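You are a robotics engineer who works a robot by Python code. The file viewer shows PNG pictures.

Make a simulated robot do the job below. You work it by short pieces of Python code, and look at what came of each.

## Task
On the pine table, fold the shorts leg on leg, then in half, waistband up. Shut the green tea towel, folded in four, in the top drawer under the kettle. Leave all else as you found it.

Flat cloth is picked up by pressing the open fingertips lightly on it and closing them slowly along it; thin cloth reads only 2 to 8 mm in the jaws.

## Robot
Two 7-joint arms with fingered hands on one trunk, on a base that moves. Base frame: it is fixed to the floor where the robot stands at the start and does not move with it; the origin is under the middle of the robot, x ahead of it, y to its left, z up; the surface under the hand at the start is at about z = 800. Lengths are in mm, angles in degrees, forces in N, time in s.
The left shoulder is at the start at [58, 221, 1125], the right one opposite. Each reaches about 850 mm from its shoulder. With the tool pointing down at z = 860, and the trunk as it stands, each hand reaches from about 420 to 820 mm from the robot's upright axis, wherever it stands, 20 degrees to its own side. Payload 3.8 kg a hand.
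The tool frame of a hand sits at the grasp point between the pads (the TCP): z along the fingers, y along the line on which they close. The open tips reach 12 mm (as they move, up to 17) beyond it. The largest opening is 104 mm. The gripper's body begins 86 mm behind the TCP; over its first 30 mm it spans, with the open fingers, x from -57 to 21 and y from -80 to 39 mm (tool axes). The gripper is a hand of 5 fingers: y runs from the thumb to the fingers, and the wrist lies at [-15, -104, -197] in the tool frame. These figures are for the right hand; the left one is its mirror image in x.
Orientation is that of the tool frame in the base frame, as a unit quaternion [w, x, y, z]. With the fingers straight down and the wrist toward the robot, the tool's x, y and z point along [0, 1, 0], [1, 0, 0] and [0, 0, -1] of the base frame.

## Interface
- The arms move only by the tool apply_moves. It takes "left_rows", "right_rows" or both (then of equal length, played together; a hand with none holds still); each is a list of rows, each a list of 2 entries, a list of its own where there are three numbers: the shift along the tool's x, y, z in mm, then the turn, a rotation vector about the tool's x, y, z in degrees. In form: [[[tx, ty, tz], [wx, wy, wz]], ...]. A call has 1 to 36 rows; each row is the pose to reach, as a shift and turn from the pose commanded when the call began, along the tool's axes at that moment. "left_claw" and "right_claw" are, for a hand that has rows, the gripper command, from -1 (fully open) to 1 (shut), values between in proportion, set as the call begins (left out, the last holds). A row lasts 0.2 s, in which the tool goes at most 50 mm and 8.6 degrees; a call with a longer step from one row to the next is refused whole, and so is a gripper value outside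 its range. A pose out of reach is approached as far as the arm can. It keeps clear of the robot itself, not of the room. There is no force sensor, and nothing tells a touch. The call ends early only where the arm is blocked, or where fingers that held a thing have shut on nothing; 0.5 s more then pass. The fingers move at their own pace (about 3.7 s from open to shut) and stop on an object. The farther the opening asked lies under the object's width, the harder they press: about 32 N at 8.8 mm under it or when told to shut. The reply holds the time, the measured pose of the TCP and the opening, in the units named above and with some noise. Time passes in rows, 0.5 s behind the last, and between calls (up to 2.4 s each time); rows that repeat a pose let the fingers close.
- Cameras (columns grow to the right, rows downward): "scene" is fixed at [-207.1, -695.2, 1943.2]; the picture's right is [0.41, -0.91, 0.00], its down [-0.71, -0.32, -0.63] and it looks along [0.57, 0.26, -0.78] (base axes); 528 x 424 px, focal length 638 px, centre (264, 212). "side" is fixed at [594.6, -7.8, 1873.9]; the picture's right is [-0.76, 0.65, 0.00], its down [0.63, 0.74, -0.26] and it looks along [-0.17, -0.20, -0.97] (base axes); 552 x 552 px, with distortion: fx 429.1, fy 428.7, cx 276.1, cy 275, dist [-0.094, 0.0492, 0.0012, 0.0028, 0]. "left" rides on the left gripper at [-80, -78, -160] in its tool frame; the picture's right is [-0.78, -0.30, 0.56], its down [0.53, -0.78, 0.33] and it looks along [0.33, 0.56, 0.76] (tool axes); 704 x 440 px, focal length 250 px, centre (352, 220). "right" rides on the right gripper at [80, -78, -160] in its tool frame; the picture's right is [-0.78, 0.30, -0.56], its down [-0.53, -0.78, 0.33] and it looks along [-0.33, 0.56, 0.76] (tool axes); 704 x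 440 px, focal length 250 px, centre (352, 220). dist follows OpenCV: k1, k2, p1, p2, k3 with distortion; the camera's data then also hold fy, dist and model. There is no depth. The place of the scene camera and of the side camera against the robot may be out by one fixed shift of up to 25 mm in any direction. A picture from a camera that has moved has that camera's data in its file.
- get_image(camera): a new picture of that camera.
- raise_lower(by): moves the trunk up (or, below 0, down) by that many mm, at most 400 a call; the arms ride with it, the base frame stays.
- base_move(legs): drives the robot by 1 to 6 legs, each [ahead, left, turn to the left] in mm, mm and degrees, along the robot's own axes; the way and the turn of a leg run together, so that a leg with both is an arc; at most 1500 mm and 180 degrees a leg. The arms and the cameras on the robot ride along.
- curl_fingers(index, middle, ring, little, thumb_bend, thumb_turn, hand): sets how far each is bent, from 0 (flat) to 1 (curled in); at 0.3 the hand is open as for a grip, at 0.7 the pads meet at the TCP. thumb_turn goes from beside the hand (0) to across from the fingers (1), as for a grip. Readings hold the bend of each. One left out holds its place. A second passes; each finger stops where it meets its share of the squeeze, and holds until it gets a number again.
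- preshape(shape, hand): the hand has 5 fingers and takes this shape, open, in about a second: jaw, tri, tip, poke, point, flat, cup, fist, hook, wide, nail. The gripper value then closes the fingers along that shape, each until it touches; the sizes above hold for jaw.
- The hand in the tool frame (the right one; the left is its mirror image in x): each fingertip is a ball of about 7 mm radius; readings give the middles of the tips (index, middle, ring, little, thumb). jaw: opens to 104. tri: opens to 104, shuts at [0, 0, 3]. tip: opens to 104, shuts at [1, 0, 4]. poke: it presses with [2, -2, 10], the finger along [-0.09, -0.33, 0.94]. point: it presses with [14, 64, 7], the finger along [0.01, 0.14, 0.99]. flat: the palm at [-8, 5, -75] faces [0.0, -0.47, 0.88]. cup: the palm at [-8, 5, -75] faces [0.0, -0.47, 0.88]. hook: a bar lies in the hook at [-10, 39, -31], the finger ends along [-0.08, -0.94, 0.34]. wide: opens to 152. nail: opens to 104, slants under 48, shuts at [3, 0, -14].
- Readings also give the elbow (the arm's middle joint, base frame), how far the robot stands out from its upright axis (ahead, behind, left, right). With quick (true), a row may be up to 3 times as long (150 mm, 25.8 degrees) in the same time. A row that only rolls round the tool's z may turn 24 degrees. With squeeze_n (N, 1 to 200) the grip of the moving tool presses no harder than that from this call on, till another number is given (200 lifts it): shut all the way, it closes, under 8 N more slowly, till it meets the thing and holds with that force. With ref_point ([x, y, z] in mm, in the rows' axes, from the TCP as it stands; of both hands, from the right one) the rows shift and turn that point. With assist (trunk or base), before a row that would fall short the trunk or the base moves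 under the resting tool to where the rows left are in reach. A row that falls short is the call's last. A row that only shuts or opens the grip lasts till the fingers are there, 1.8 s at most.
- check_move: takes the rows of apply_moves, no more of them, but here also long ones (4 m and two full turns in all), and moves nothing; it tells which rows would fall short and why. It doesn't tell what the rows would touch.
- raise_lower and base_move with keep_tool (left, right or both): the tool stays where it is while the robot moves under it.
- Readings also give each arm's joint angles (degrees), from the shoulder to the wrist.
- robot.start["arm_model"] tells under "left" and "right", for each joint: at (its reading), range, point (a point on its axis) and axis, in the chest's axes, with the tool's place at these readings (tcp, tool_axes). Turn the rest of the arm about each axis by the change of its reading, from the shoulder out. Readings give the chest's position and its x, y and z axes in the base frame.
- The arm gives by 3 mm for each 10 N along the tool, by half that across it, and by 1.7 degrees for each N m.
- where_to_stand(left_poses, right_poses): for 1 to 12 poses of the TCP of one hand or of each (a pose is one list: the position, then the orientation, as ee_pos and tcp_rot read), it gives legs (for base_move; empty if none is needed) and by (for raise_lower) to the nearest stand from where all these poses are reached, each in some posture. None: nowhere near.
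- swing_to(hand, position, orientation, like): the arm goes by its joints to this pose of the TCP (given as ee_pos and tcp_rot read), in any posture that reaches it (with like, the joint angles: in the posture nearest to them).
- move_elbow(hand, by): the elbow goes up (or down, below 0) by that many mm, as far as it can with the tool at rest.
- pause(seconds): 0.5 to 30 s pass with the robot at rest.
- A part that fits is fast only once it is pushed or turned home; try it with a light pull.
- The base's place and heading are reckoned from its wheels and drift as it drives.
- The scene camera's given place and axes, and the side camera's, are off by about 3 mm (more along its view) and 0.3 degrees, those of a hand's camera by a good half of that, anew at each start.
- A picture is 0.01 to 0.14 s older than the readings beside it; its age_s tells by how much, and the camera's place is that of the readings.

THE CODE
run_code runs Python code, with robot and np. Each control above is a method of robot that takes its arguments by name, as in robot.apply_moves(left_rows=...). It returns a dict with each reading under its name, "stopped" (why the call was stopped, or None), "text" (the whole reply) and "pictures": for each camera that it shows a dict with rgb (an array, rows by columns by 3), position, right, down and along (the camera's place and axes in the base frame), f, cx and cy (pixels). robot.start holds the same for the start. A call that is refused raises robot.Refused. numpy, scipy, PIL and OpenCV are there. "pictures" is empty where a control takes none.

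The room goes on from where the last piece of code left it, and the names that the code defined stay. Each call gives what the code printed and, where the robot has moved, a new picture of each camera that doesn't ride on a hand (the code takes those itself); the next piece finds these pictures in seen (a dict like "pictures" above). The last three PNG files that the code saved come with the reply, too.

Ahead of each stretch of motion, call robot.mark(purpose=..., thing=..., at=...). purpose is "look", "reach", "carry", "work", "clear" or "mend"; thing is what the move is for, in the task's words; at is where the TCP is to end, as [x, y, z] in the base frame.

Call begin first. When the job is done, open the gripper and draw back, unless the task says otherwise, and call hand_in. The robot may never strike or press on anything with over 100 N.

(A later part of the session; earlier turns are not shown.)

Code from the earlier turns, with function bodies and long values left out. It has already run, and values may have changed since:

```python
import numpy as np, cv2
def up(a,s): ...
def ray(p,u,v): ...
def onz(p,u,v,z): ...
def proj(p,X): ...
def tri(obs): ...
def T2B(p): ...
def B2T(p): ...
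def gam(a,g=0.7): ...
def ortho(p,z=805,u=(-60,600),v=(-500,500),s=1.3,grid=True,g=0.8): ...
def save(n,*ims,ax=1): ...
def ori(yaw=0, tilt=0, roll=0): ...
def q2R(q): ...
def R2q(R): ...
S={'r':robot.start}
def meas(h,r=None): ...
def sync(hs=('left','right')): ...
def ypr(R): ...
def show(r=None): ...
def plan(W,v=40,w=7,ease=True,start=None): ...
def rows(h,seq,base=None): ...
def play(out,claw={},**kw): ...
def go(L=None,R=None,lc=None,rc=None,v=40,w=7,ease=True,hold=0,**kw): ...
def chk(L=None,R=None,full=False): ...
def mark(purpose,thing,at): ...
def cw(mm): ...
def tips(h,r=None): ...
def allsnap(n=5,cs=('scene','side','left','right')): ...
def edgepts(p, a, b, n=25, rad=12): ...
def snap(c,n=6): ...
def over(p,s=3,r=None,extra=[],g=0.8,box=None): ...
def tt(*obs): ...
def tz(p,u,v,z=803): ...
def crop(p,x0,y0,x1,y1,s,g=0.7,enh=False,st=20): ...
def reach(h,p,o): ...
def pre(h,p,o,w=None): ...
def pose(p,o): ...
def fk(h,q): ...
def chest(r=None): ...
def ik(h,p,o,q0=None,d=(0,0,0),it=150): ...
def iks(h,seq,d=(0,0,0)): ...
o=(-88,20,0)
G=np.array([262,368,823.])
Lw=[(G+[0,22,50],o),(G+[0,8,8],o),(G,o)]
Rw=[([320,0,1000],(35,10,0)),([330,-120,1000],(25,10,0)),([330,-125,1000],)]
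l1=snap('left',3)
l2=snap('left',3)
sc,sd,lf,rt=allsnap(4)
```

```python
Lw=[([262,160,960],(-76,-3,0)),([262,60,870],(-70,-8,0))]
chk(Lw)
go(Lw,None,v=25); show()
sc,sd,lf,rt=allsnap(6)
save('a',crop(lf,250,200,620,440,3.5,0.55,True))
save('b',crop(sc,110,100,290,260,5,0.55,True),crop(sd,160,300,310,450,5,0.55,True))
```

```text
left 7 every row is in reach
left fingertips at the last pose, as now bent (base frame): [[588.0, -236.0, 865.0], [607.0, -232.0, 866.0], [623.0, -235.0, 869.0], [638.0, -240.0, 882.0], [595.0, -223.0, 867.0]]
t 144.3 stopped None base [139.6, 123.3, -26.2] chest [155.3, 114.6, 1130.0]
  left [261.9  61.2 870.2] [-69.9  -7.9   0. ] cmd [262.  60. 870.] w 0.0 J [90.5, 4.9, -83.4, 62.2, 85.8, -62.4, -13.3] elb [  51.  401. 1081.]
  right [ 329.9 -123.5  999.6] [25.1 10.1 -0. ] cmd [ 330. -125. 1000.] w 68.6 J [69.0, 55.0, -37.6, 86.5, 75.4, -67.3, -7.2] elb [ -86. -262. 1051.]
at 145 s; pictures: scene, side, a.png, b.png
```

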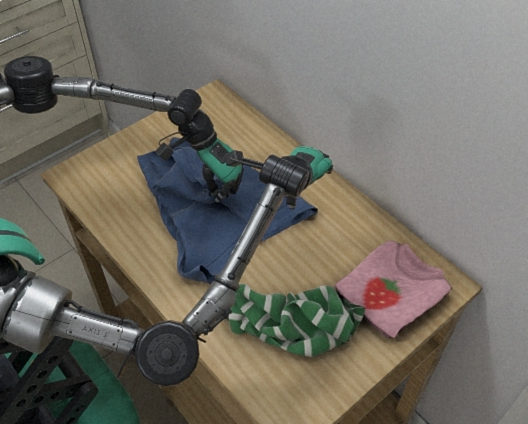

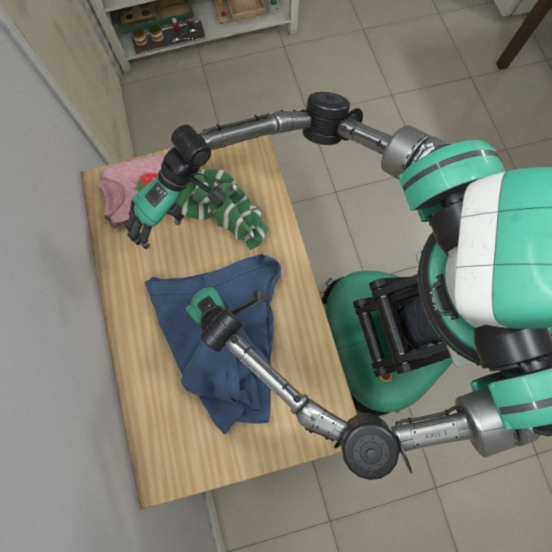

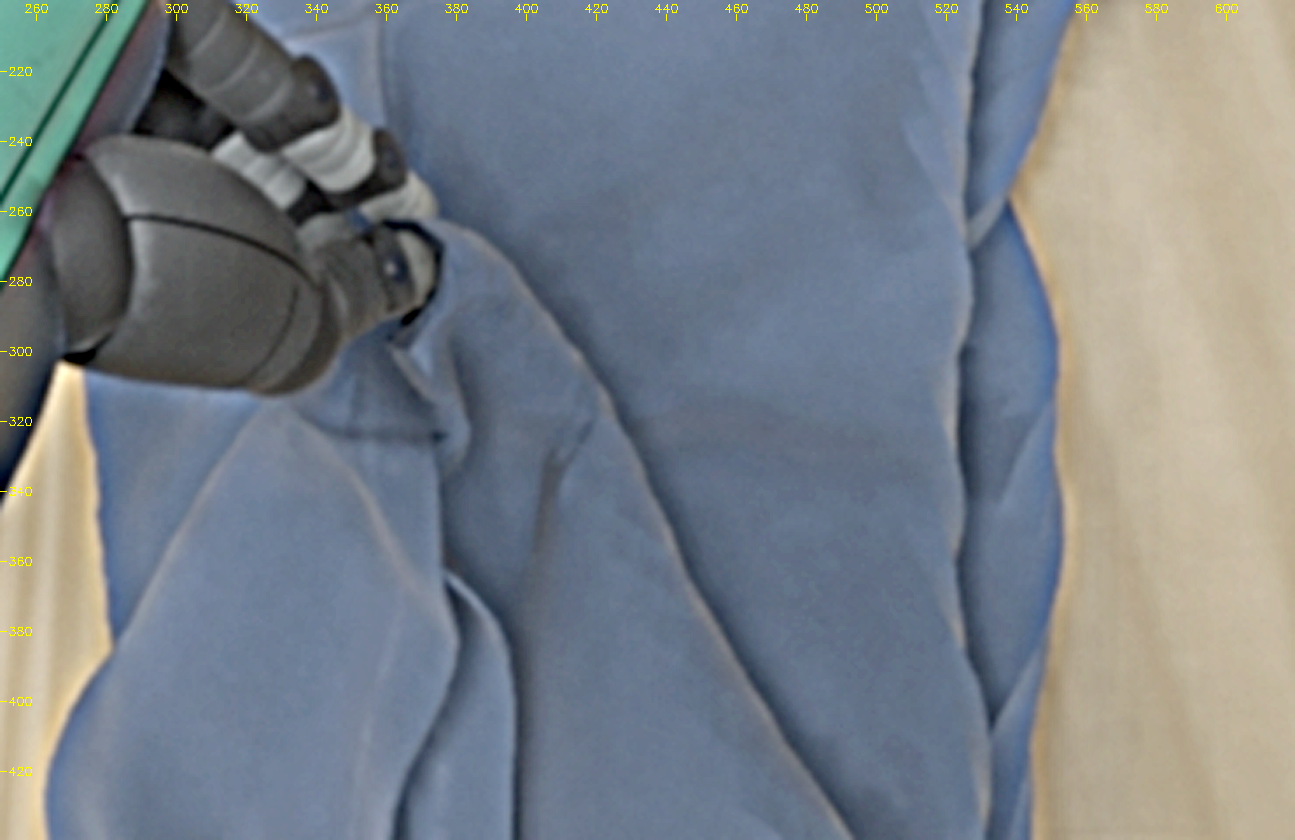

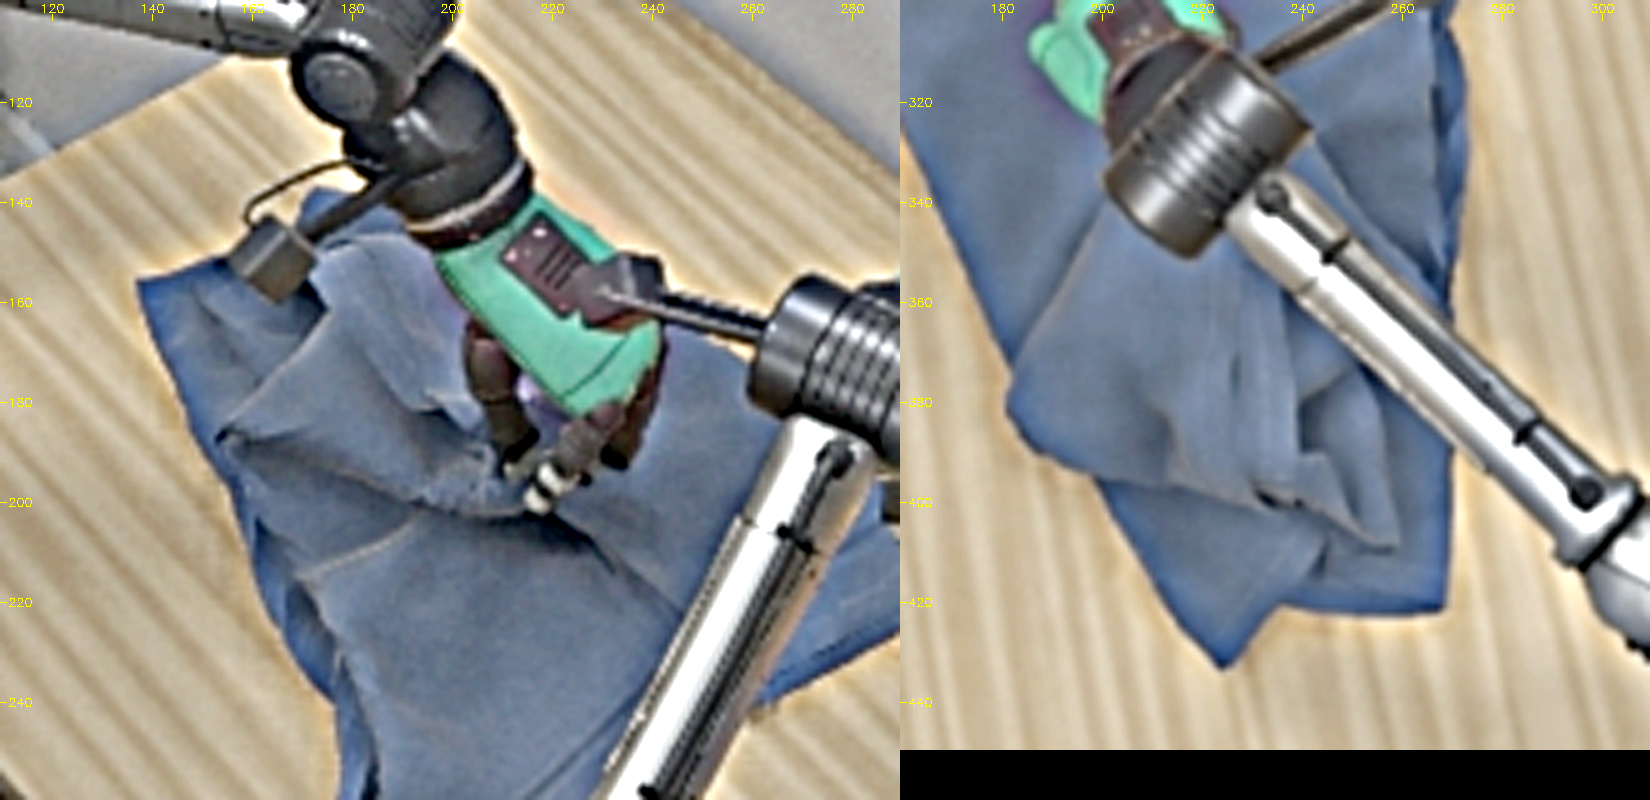

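```python
save('a',crop(rt,60,170,320,340,5,0.55,True))
print(tz(rt,166,274,808),tz(rt,190,300,808), tz(sd,205,290,808))
for d in [(0,0,0),(0,-80,0)]:
    iks('left',[([275,-40,815],(-15,5,0)),([275,-40,815],(-5,5,0))],d)
print(S['r']['robot x, y, heading'],B2T([*S['r']['robot x, y, heading'][:2],0]))
save('b',over(lf,2,extra=[[a,b,800] for a in (12,) for b in range(-100,300,25)]),over(rt,2,extra=[[558,b,800] for b in range(-200,450,25)]),ax=0)
```

```text
[283.6 -18.  808. ] [285.8 -57.2 808. ] [290.  -15.7 808. ]
left [275, -40, 815] (-15, 5, 0) [ 79. -16. -83.  52.  30. -64.  63.] err 0.0 0.0 elbow [  16.  300. 1030.]
left [275, -40, 815] (-5, 5, 0) [ 79. -21. -84.  46.  28. -69.  72.] err 0.0 0.0 elbow [   7.  277. 1036.]
left [275, -40, 815] (-15, 5, 0) [ 76.   2. -81.  74.  28. -69.  63.] err 0.0 0.0 elbow [  31.  308. 1010.]
left [275, -40, 815] (-5, 5, 0) [ 76.  -2. -82.  71.  26. -75.  72.] err 0.0 0.0 elbow [  30.  290. 1013.]
[139.6, 123.3, -26.2] [-300.66393568  194.4533306     0.        ]
at 145 s; pictures: a.png, b.png
```

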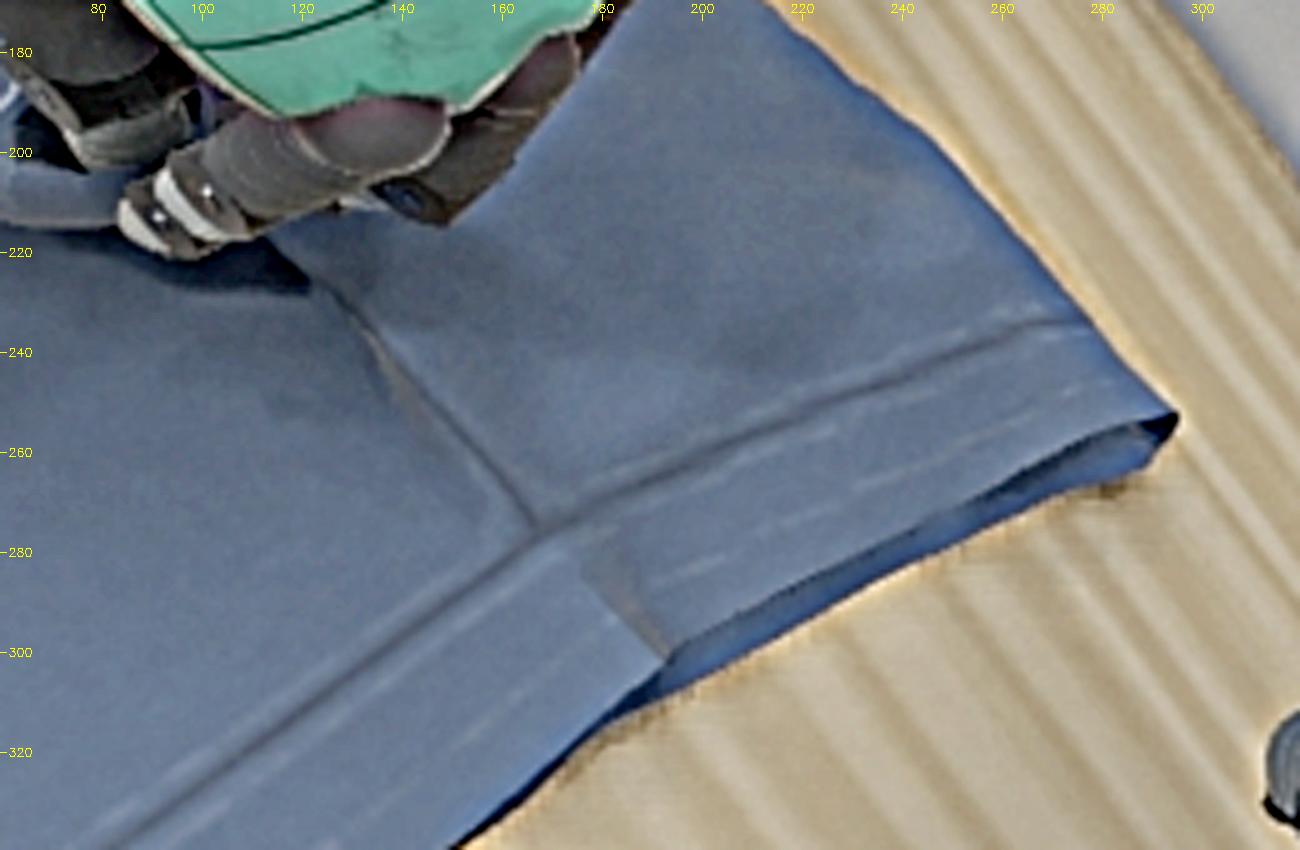

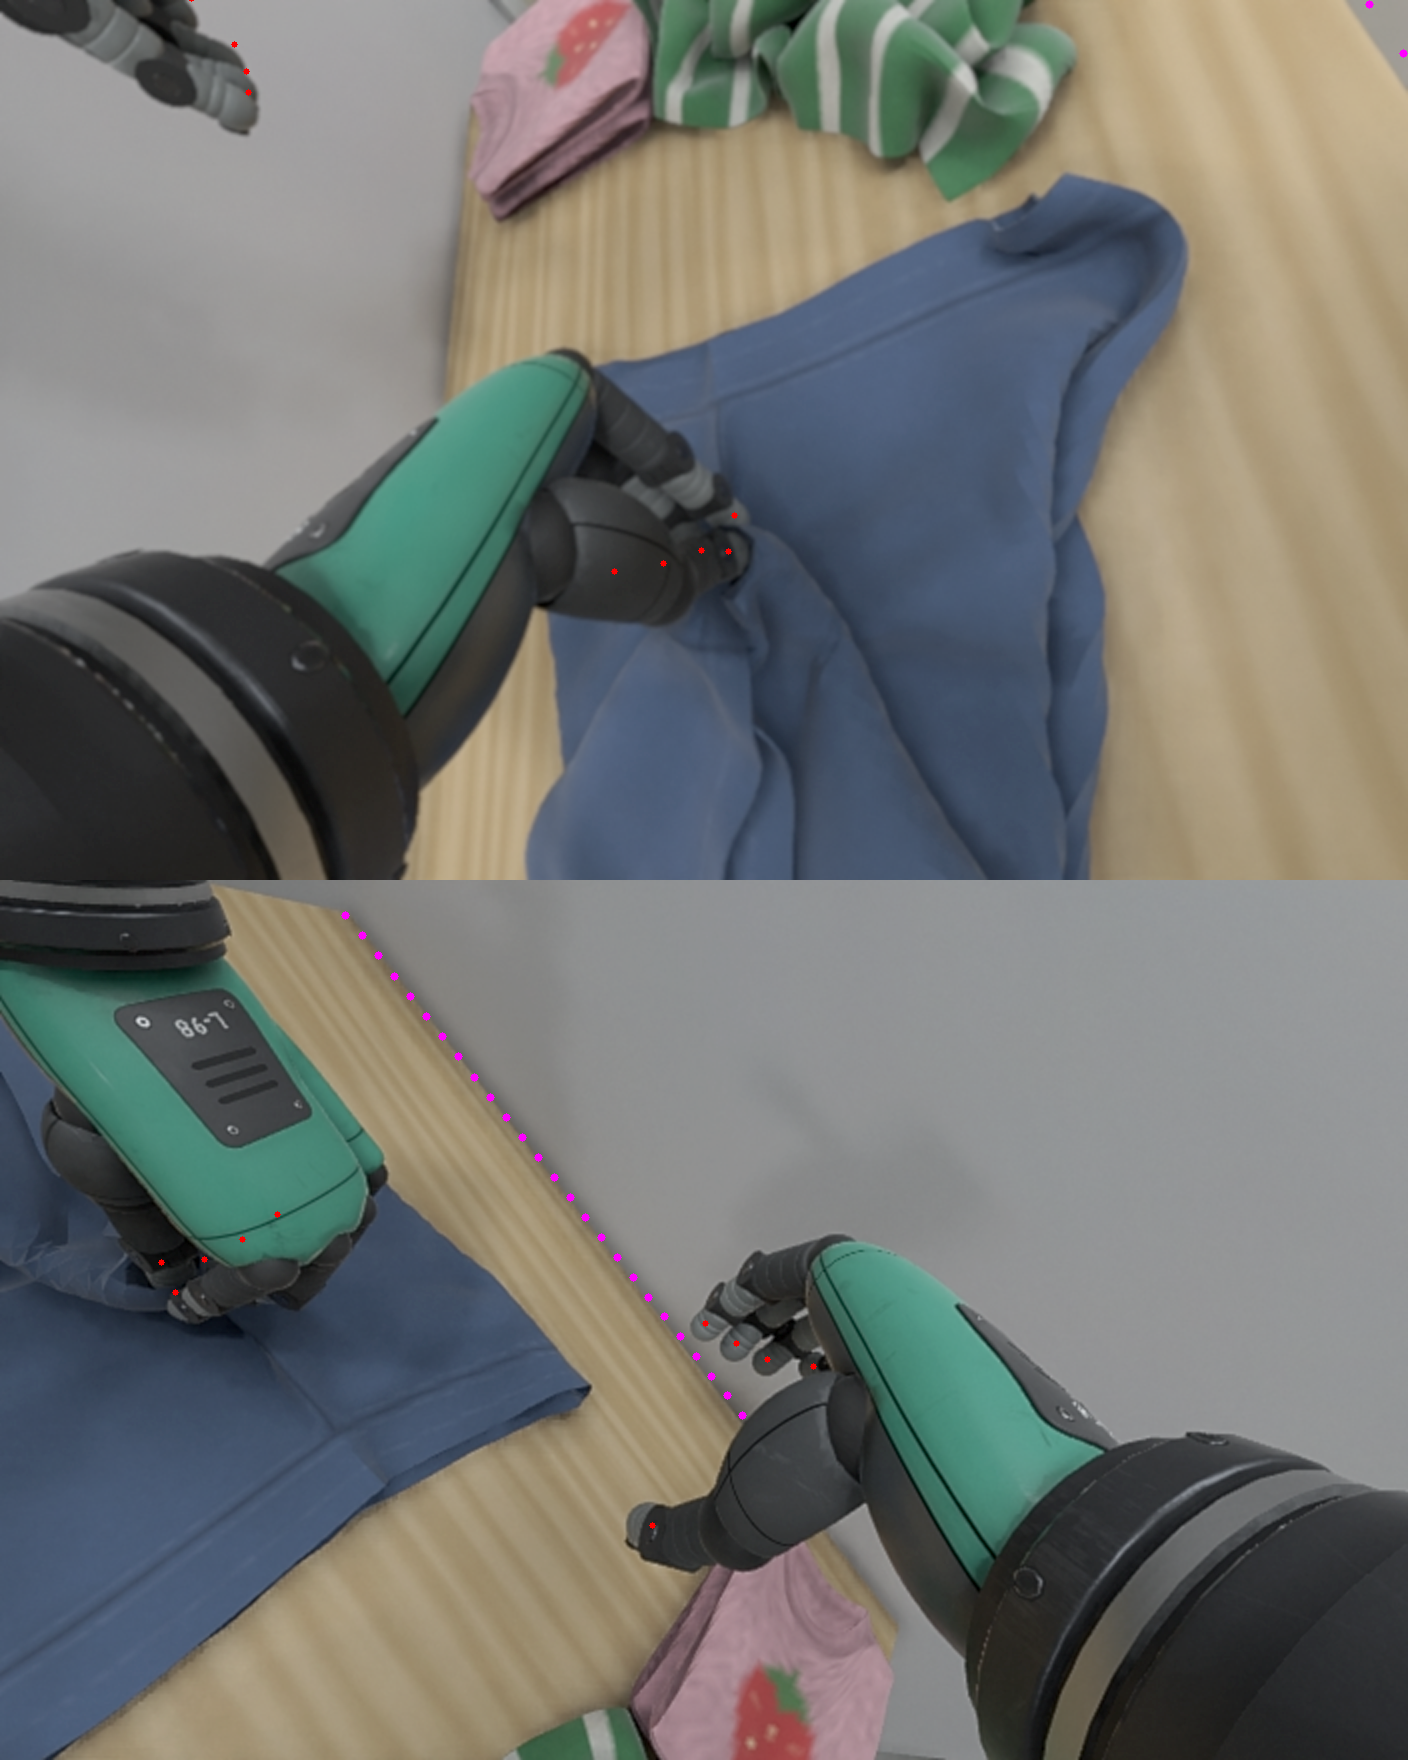

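```python
mark('clear','shorts',[170,380,1020])
go([([262,62,850],),([260,75,880],),([240,180,980],(-55,0,0))],None,lc=cw(70),v=[7,15,45])
mark('reach','shorts',[286,-26,817])
Lw=[([200,300,1020],(-30,0,-20)),([170,380,1030],(-15,0,-40)),([170,385,1030],)]
Rw=[([300,-60,930],(12,4,0)),([286,-28,860],(2,0,0)),([286,-26,832],(2,0,0))]
go(Lw,Rw,v=[42,35,20]); show()
sc,sd,lf,rt=allsnap(5)
save('a',crop(rt,220,150,480,400,4,0.55,True))
print(S['r']['right_fingertips'])
```

```text
t 150.2 stopped None base [139.6, 123.3, -26.2] chest [155.2, 114.7, 1129.8]
  left [ 170.4  386.1 1029.7] [-14.9  -0.1 -40. ] cmd [ 170.  385. 1030.] w 70.2 J [83.8, 85.8, -65.3, 117.9, 115.7, -50.4, 25.9] elb [-181.  701. 1122.]
  right [285.9 -24.7 831.5] [ 2.   0.3 -0. ] cmd [286. -26. 832.] w 68.6 J [57.3, 48.1, -52.0, 101.1, 40.5, -69.3, 41.1] elb [ -85. -235.  994.]
[[6.4, 41.4, 4.5], [-10.7, 41.5, 4.1], [-26.4, 41.3, 0.1], [-42.5, 43.6, -12.3], [-0.9, -42.8, 2.7]]
at 150 s; pictures: scene, side, a.png
```

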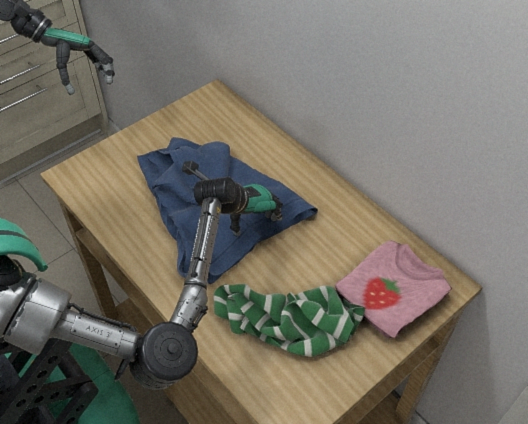

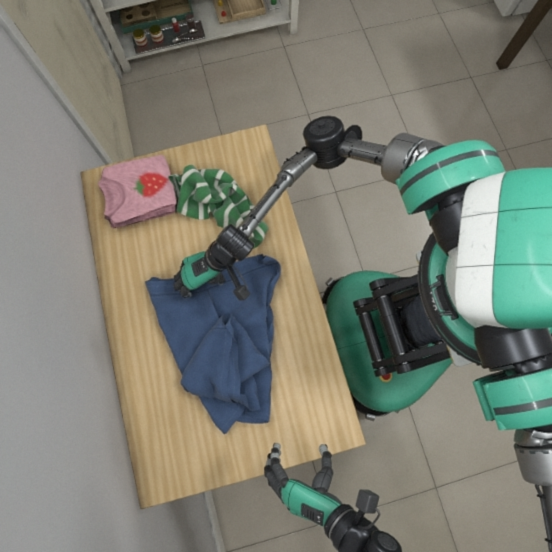

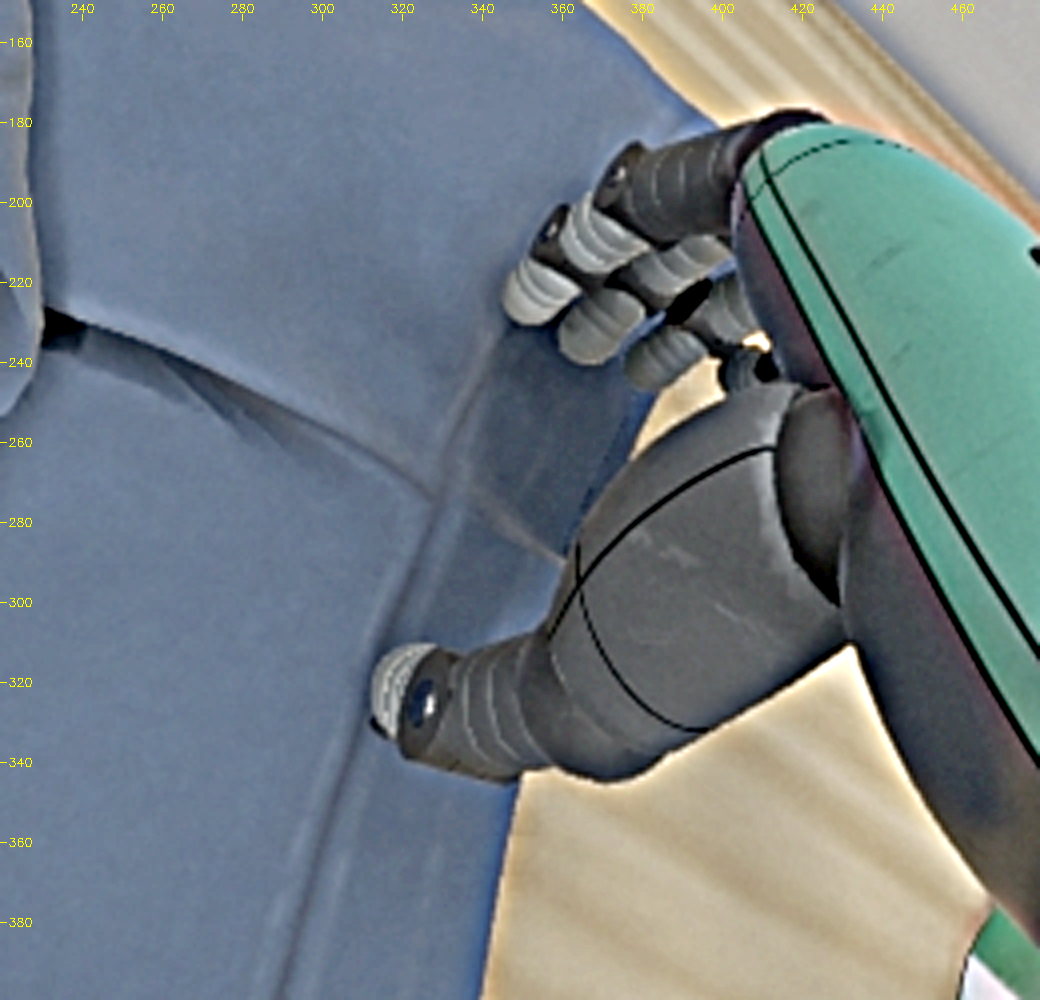

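```python
J=tz(rt,329,274,808); print(J, tz(rt,361,290,808))
G=np.array([J[0],J[1]-10,816.])
go(None,[(G,)],v=10); show()
mark('work','shorts',G+[0,0,60])
go(None,[(None,)],rc=1,ease=False,hold=1); show(); print(S['r']['right_fingertips'])
r1=snap('right',3)
go(None,[(G+[0,3,55],)],v=18); show()
sc,sd,lf,rt=allsnap(5)
save('a',crop(r1,240,170,440,380,3,0.55,True),crop(rt,240,170,440,380,3,0.55,True),crop(sc,200,170,330,290,5,0.55,True))
```

```text
[283.  -24.1 808. ] [286.1 -58.2 808. ]
t 151.2 stopped None base [139.6, 123.3, -26.2] chest [155.4, 114.7, 1129.8]
  left [ 170.7  386.1 1029.5] [-14.9  -0.1 -40. ] cmd [ 170.  385. 1030.] w 70.2 J [83.8, 85.8, -65.3, 117.9, 115.6, -50.4, 25.9] elb [-181.  701. 1122.]
  right [283.1 -33.2 815.7] [ 2.   0.3 -0. ] cmd [283.  -34.1 816. ] w 68.6 J [55.3, 49.2, -52.1, 100.8, 40.0, -66.9, 41.0] elb [ -92. -238.  991.]
t 154.9 stopped None base [139.6, 123.3, -26.2] chest [155.4, 114.8, 1129.8]
  left [ 170.6  386.2 1029.4] [-14.9  -0.1 -40. ] cmd [ 170.  385. 1030.] w 70.2 J [83.8, 85.8, -65.3, 117.9, 115.6, -50.4, 25.9] elb [-181.  701. 1122.]
  right [283.1 -32.8 815.6] [1.9 0.2 0. ] cmd [283.  -34.1 816. ] w 0.0 J [55.3, 49.2, -52.1, 100.8, 39.9, -66.9, 41.0] elb [ -92. -238.  991.]
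[[7.4, 0.0, 2.6], [-12.5, 1.0, 3.8], [-27.2, -0.6, 0.0], [-41.8, 2.3, -12.6], [-1.0, -5.7, 2.9]]
t 156.6 stopped None base [139.5, 123.3, -26.2] chest [155.4, 114.7, 1129.8]
  left [ 170.8  386.1 1029.4] [-14.9  -0.1 -40. ] cmd [ 170.  385. 1030.] w 70.2 J [83.8, 85.8, -65.3, 117.9, 115.6, -50.4, 25.9] elb [-181.  701. 1122.]
  right [283.2 -29.6 871. ] [1.9 0.2 0. ] cmd [283.  -31.1 871. ] w 0.0 J [59.8, 49.3, -49.3, 103.5, 43.9, -73.9, 39.9] elb [ -83. -240. 1005.]
at 157 s; pictures: scene, side, a.png
```

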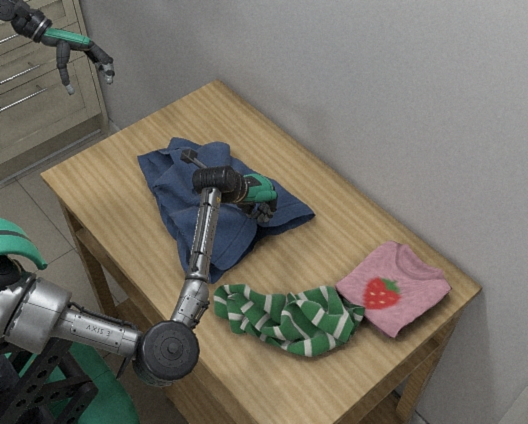

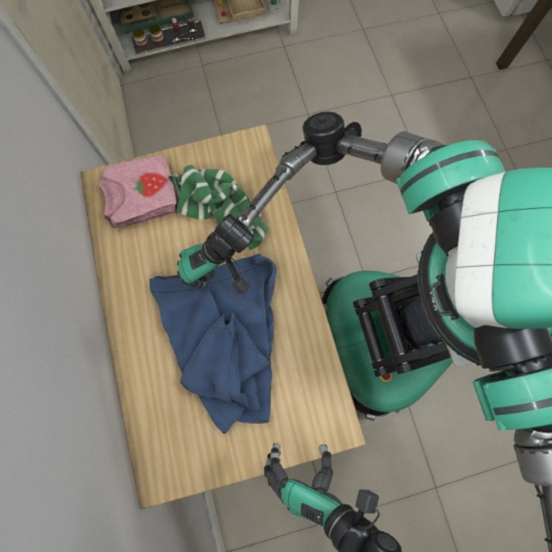

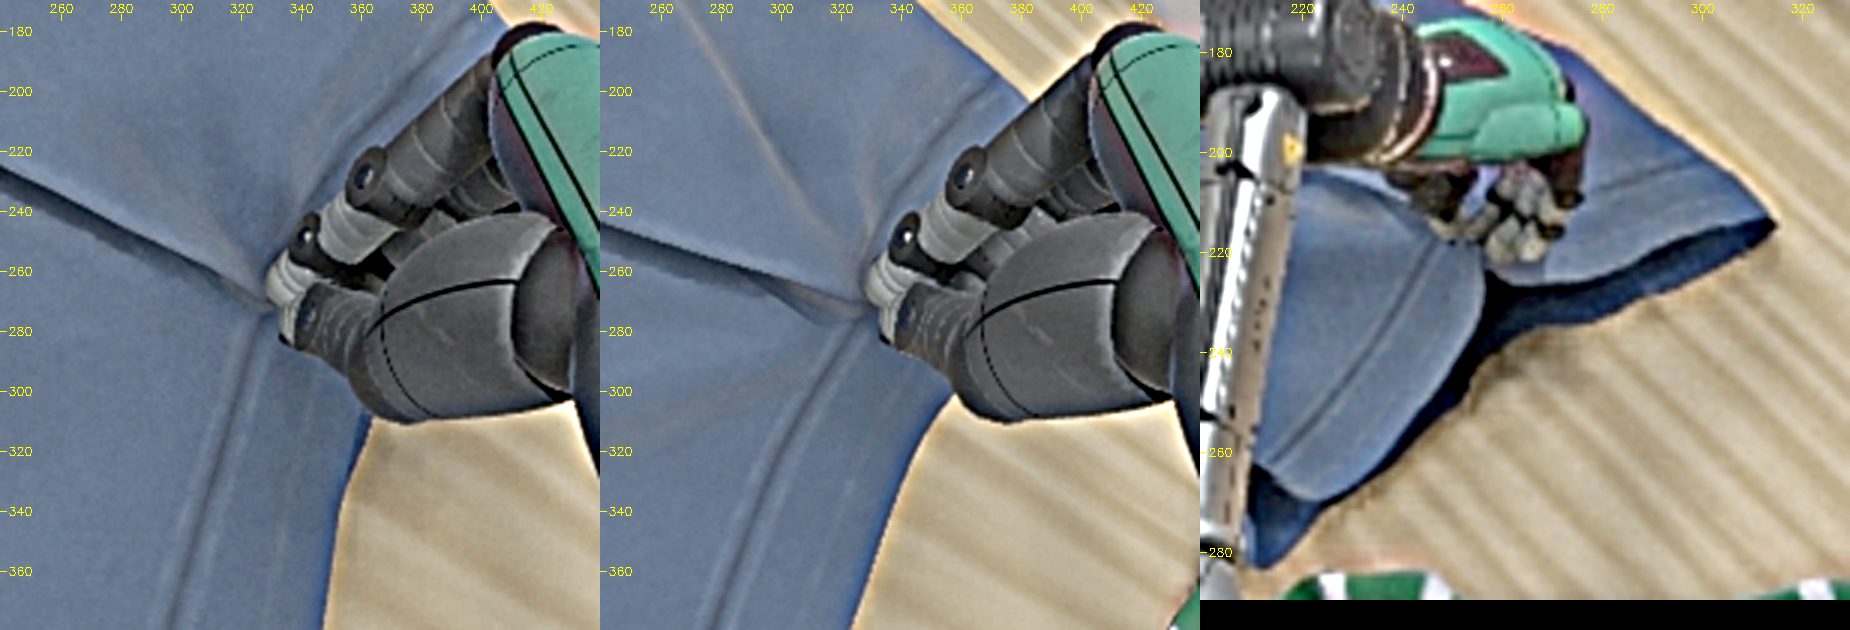

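```python
go(None,[([283,-26,945],),([283,-30,866],)],v=22); show()
sc,sd,lf,rt=allsnap(4)
save('a',crop(rt,220,150,460,400,3,0.55,True),crop(sc,200,170,330,290,6,0.55,True))
```

```text
t 159.6 stopped None base [139.6, 123.3, -26.2] chest [155.0, 114.8, 1131.3]
  left [ 170.8  386.1 1029.4] [-14.9  -0.1 -40. ] cmd [ 170.  385. 1030.] w 70.2 J [83.6, 85.7, -65.5, 117.9, 115.6, -50.2, 25.7] elb [-181.  701. 1123.]
  right [282.2 -28.9 866.1] [ 2.   0.1 -0.1] cmd [283. -30. 866.] w 0.0 J [58.9, 49.0, -49.3, 103.3, 43.2, -73.4, 39.9] elb [ -83. -239. 1004.]
at 160 s; pictures: scene, side, a.png
```

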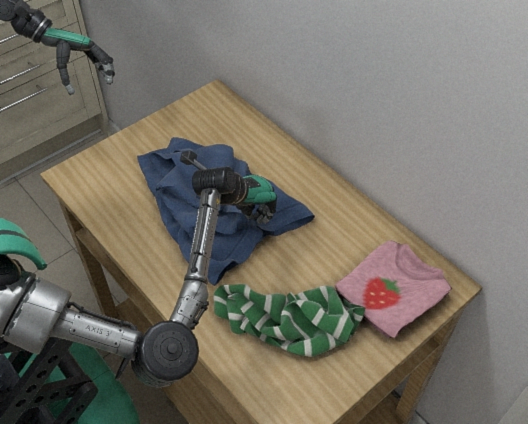

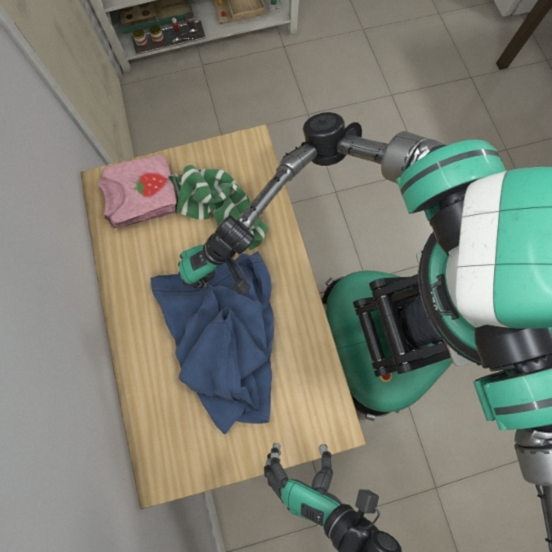

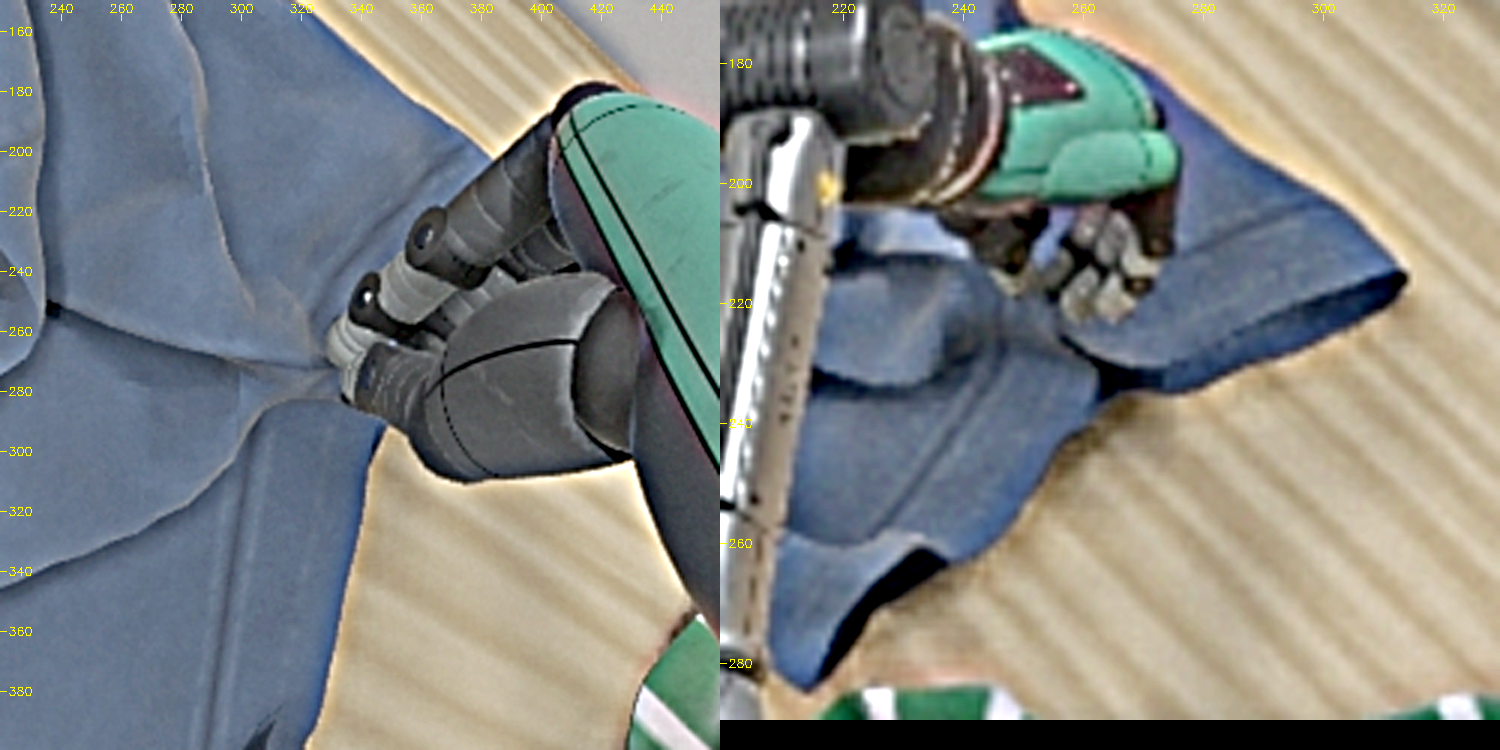

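```python
go(None,[([283,-30,852],)],v=15)
go(None,[(None,)],rc=cw(46),ease=False); show()
sc,sd,lf,rt=allsnap(4)
save('a',crop(rt,220,150,460,400,3,0.55,True),crop(sc,200,170,330,290,6,0.55,True))
```

```text
t 161.6 stopped None base [139.6, 123.3, -26.2] chest [155.0, 114.8, 1131.3]
  left [ 170.7  386.1 1029.4] [-14.9  -0.1 -40. ] cmd [ 170.  385. 1030.] w 70.2 J [83.6, 85.7, -65.5, 117.9, 115.6, -50.2, 25.7] elb [-181.  701. 1123.]
  right [282.7 -28.6 852.1] [ 2.   0.1 -0.1] cmd [283. -30. 852.] w 45.6 J [57.6, 48.8, -49.8, 102.6, 42.1, -71.8, 40.1] elb [ -86. -238.  999.]
at 162 s; pictures: scene, side, a.png
```

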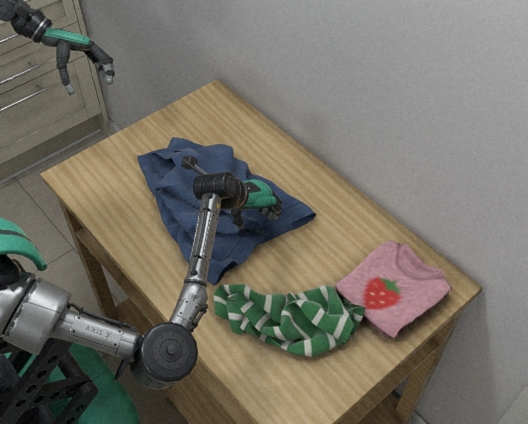

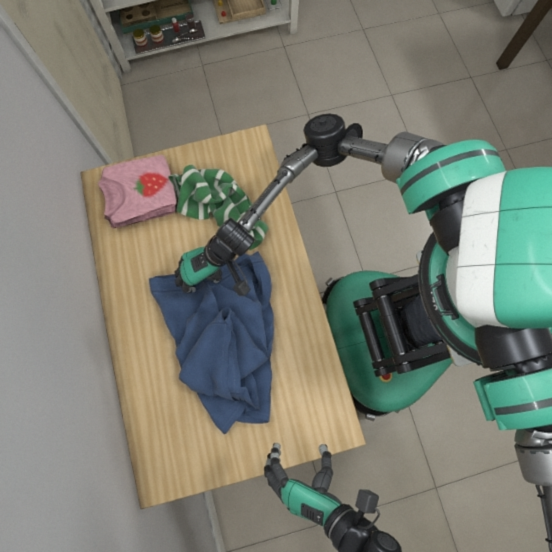

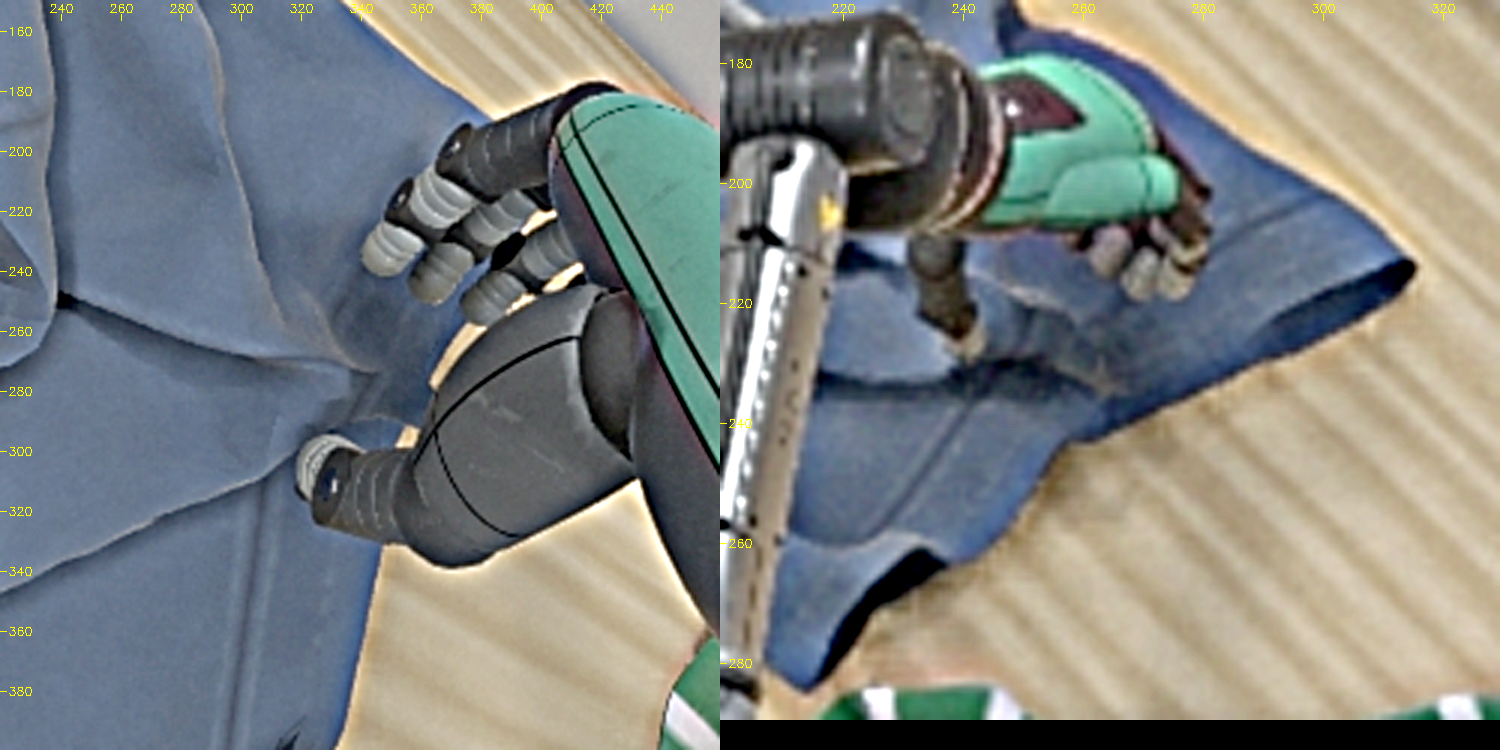

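```python
print(tt((rt,341,274),(sc,252,221)))
go(None,[([284,-34,819],)],v=14)
r1=snap('right',3)
go(None,[(None,)],rc=1,ease=False); show(); print(S['r']['right_fingertips'])
go(None,[([284,-30,890],)],v=18)
sc,sd,lf,rt=allsnap(5)
save('a',crop(r1,240,170,440,380,3,0.55,True),crop(rt,240,170,440,380,3,0.55,True),crop(sc,200,170,330,290,5,0.55,True))
```

```text
(array([278.3, -28.4, 850.7]), [3.1, 3.1])
t 165.5 stopped None base [139.5, 123.3, -26.2] chest [155.0, 114.8, 1131.3]
  left [ 170.7  386.1 1029.4] [-14.9  -0.1 -40. ] cmd [ 170.  385. 1030.] w 70.2 J [83.6, 85.7, -65.5, 117.9, 115.6, -50.2, 25.7] elb [-181.  701. 1123.]
  right [283.4 -32.5 819. ] [ 2.   0.1 -0.1] cmd [284. -34. 819.] w 0.0 J [54.6, 48.4, -50.8, 100.5, 39.7, -67.7, 40.1] elb [ -92. -236.  989.]
[[7.1, 3.9, 5.2], [-11.2, 5.1, 4.0], [-28.3, 0.1, -0.3], [-44.0, 1.6, -12.4], [-0.1, -8.8, 5.1]]
at 167 s; pictures: scene, side, a.png
```

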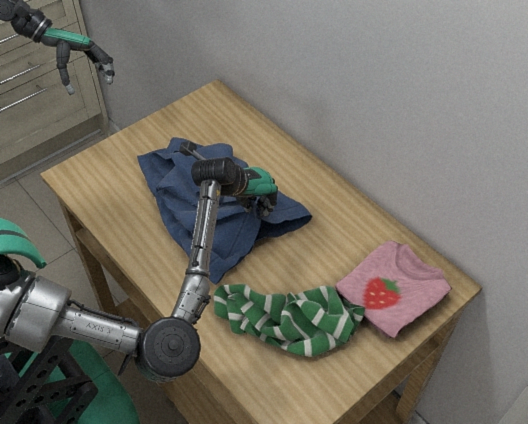

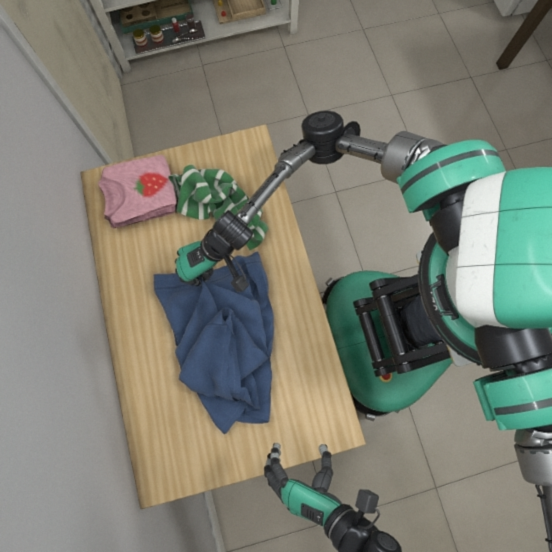

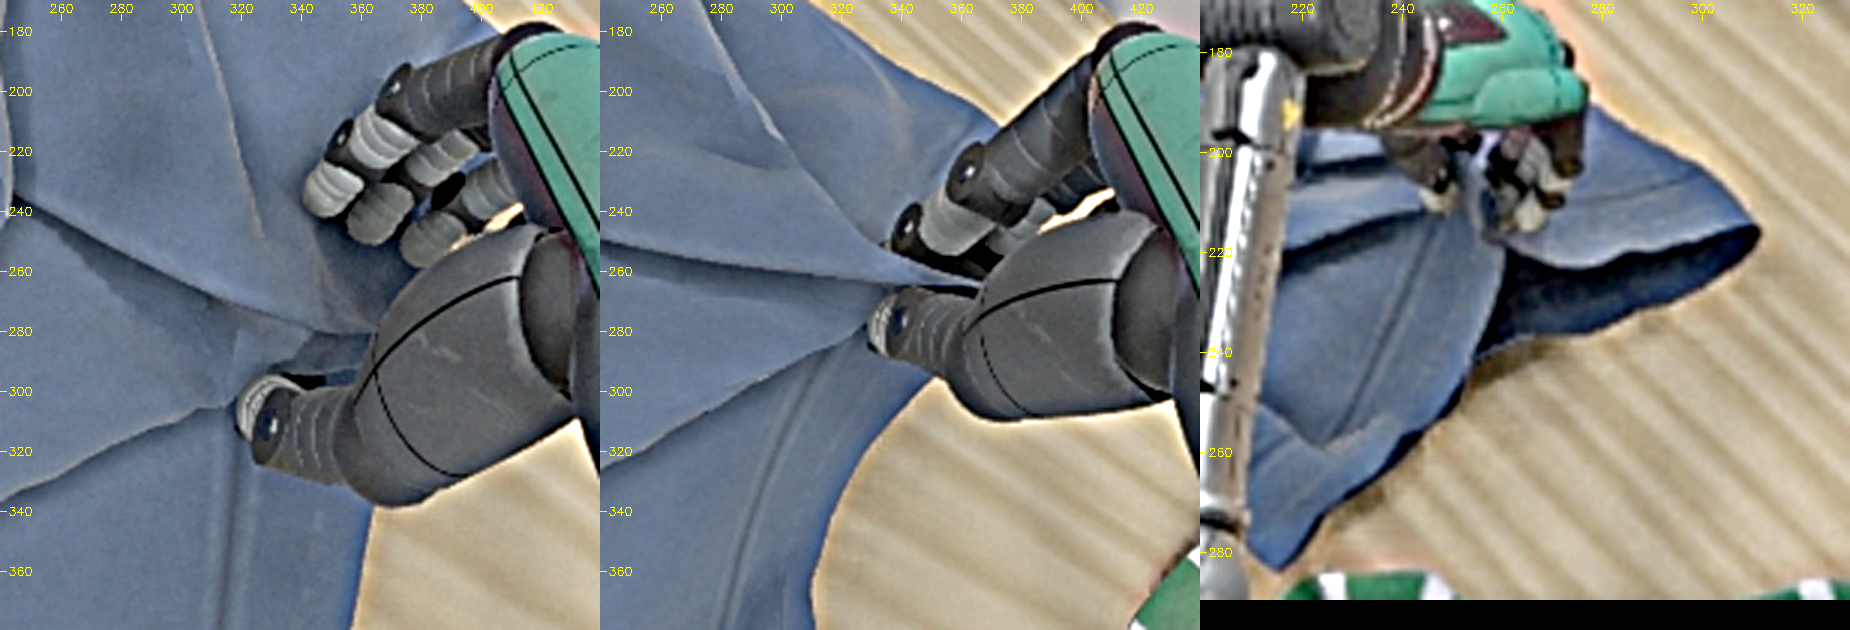

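```python
Rw=[([270,20,1100],(15,10,0)),([235,90,1300],(50,30,0)),([205,125,1400],(85,45,0)),([195,130,1400],(105,52,0))]
Lw=[([200,410,1035],(-12,0,-50)),([240,430,1040],(-8,0,-60)),([270,440,1040],(-5,0,-68)),([275,440,1040],(-5,0,-70))]
chk(Lw,Rw)
mark('work','shorts',[195,130,1400])
go(Lw,Rw,v=[24,24,20,12],w=5); show()
allsnap(1); sc,sd,lf,rt=allsnap(2)
save('a',crop(lf,280,0,704,440,2.6,0.55,True))
save('b',crop(sc,60,0,260,260,4,0.55,True),crop(sd,140,220,360,440,4,0.55,True))
```

```text
left 6 every row is in reach
left fingertips at the last pose, as now bent (base frame): [[800.0, 81.0, 1043.0], [803.0, 86.0, 1027.0], [808.0, 94.0, 1014.0], [818.0, 109.0, 1003.0], [728.0, 126.0, 1038.0]]
right 20 every row is in reach
right fingertips at the last pose, as now bent (base frame): [[557.0, -133.0, 1400.0], [575.0, -136.0, 1401.0], [591.0, -145.0, 1399.0], [604.0, -155.0, 1408.0], [563.0, -142.0, 1390.0]]
t 173.5 stopped None base [139.6, 123.3, -26.2] chest [156.4, 114.3, 1128.0]
  left [ 276.   441.5 1039. ] [ -5.2   0.  -70.1] cmd [ 275.  440. 1040.] w 70.2 J [77.0, 76.1, -67.5, 89.1, 152.0, -45.4, 4.1] elb [-137.  688. 1094.]
  right [ 194.   132.6 1399.7] [105.1  52.1   0.2] cmd [ 195.  130. 1400.] w 0.0 J [112.1, 8.3, -13.6, 37.5, 117.9, -100.0, -40.5] elb [  28.  -71. 1211.]
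at 176 s; pictures: scene, side, a.png, b.png
```

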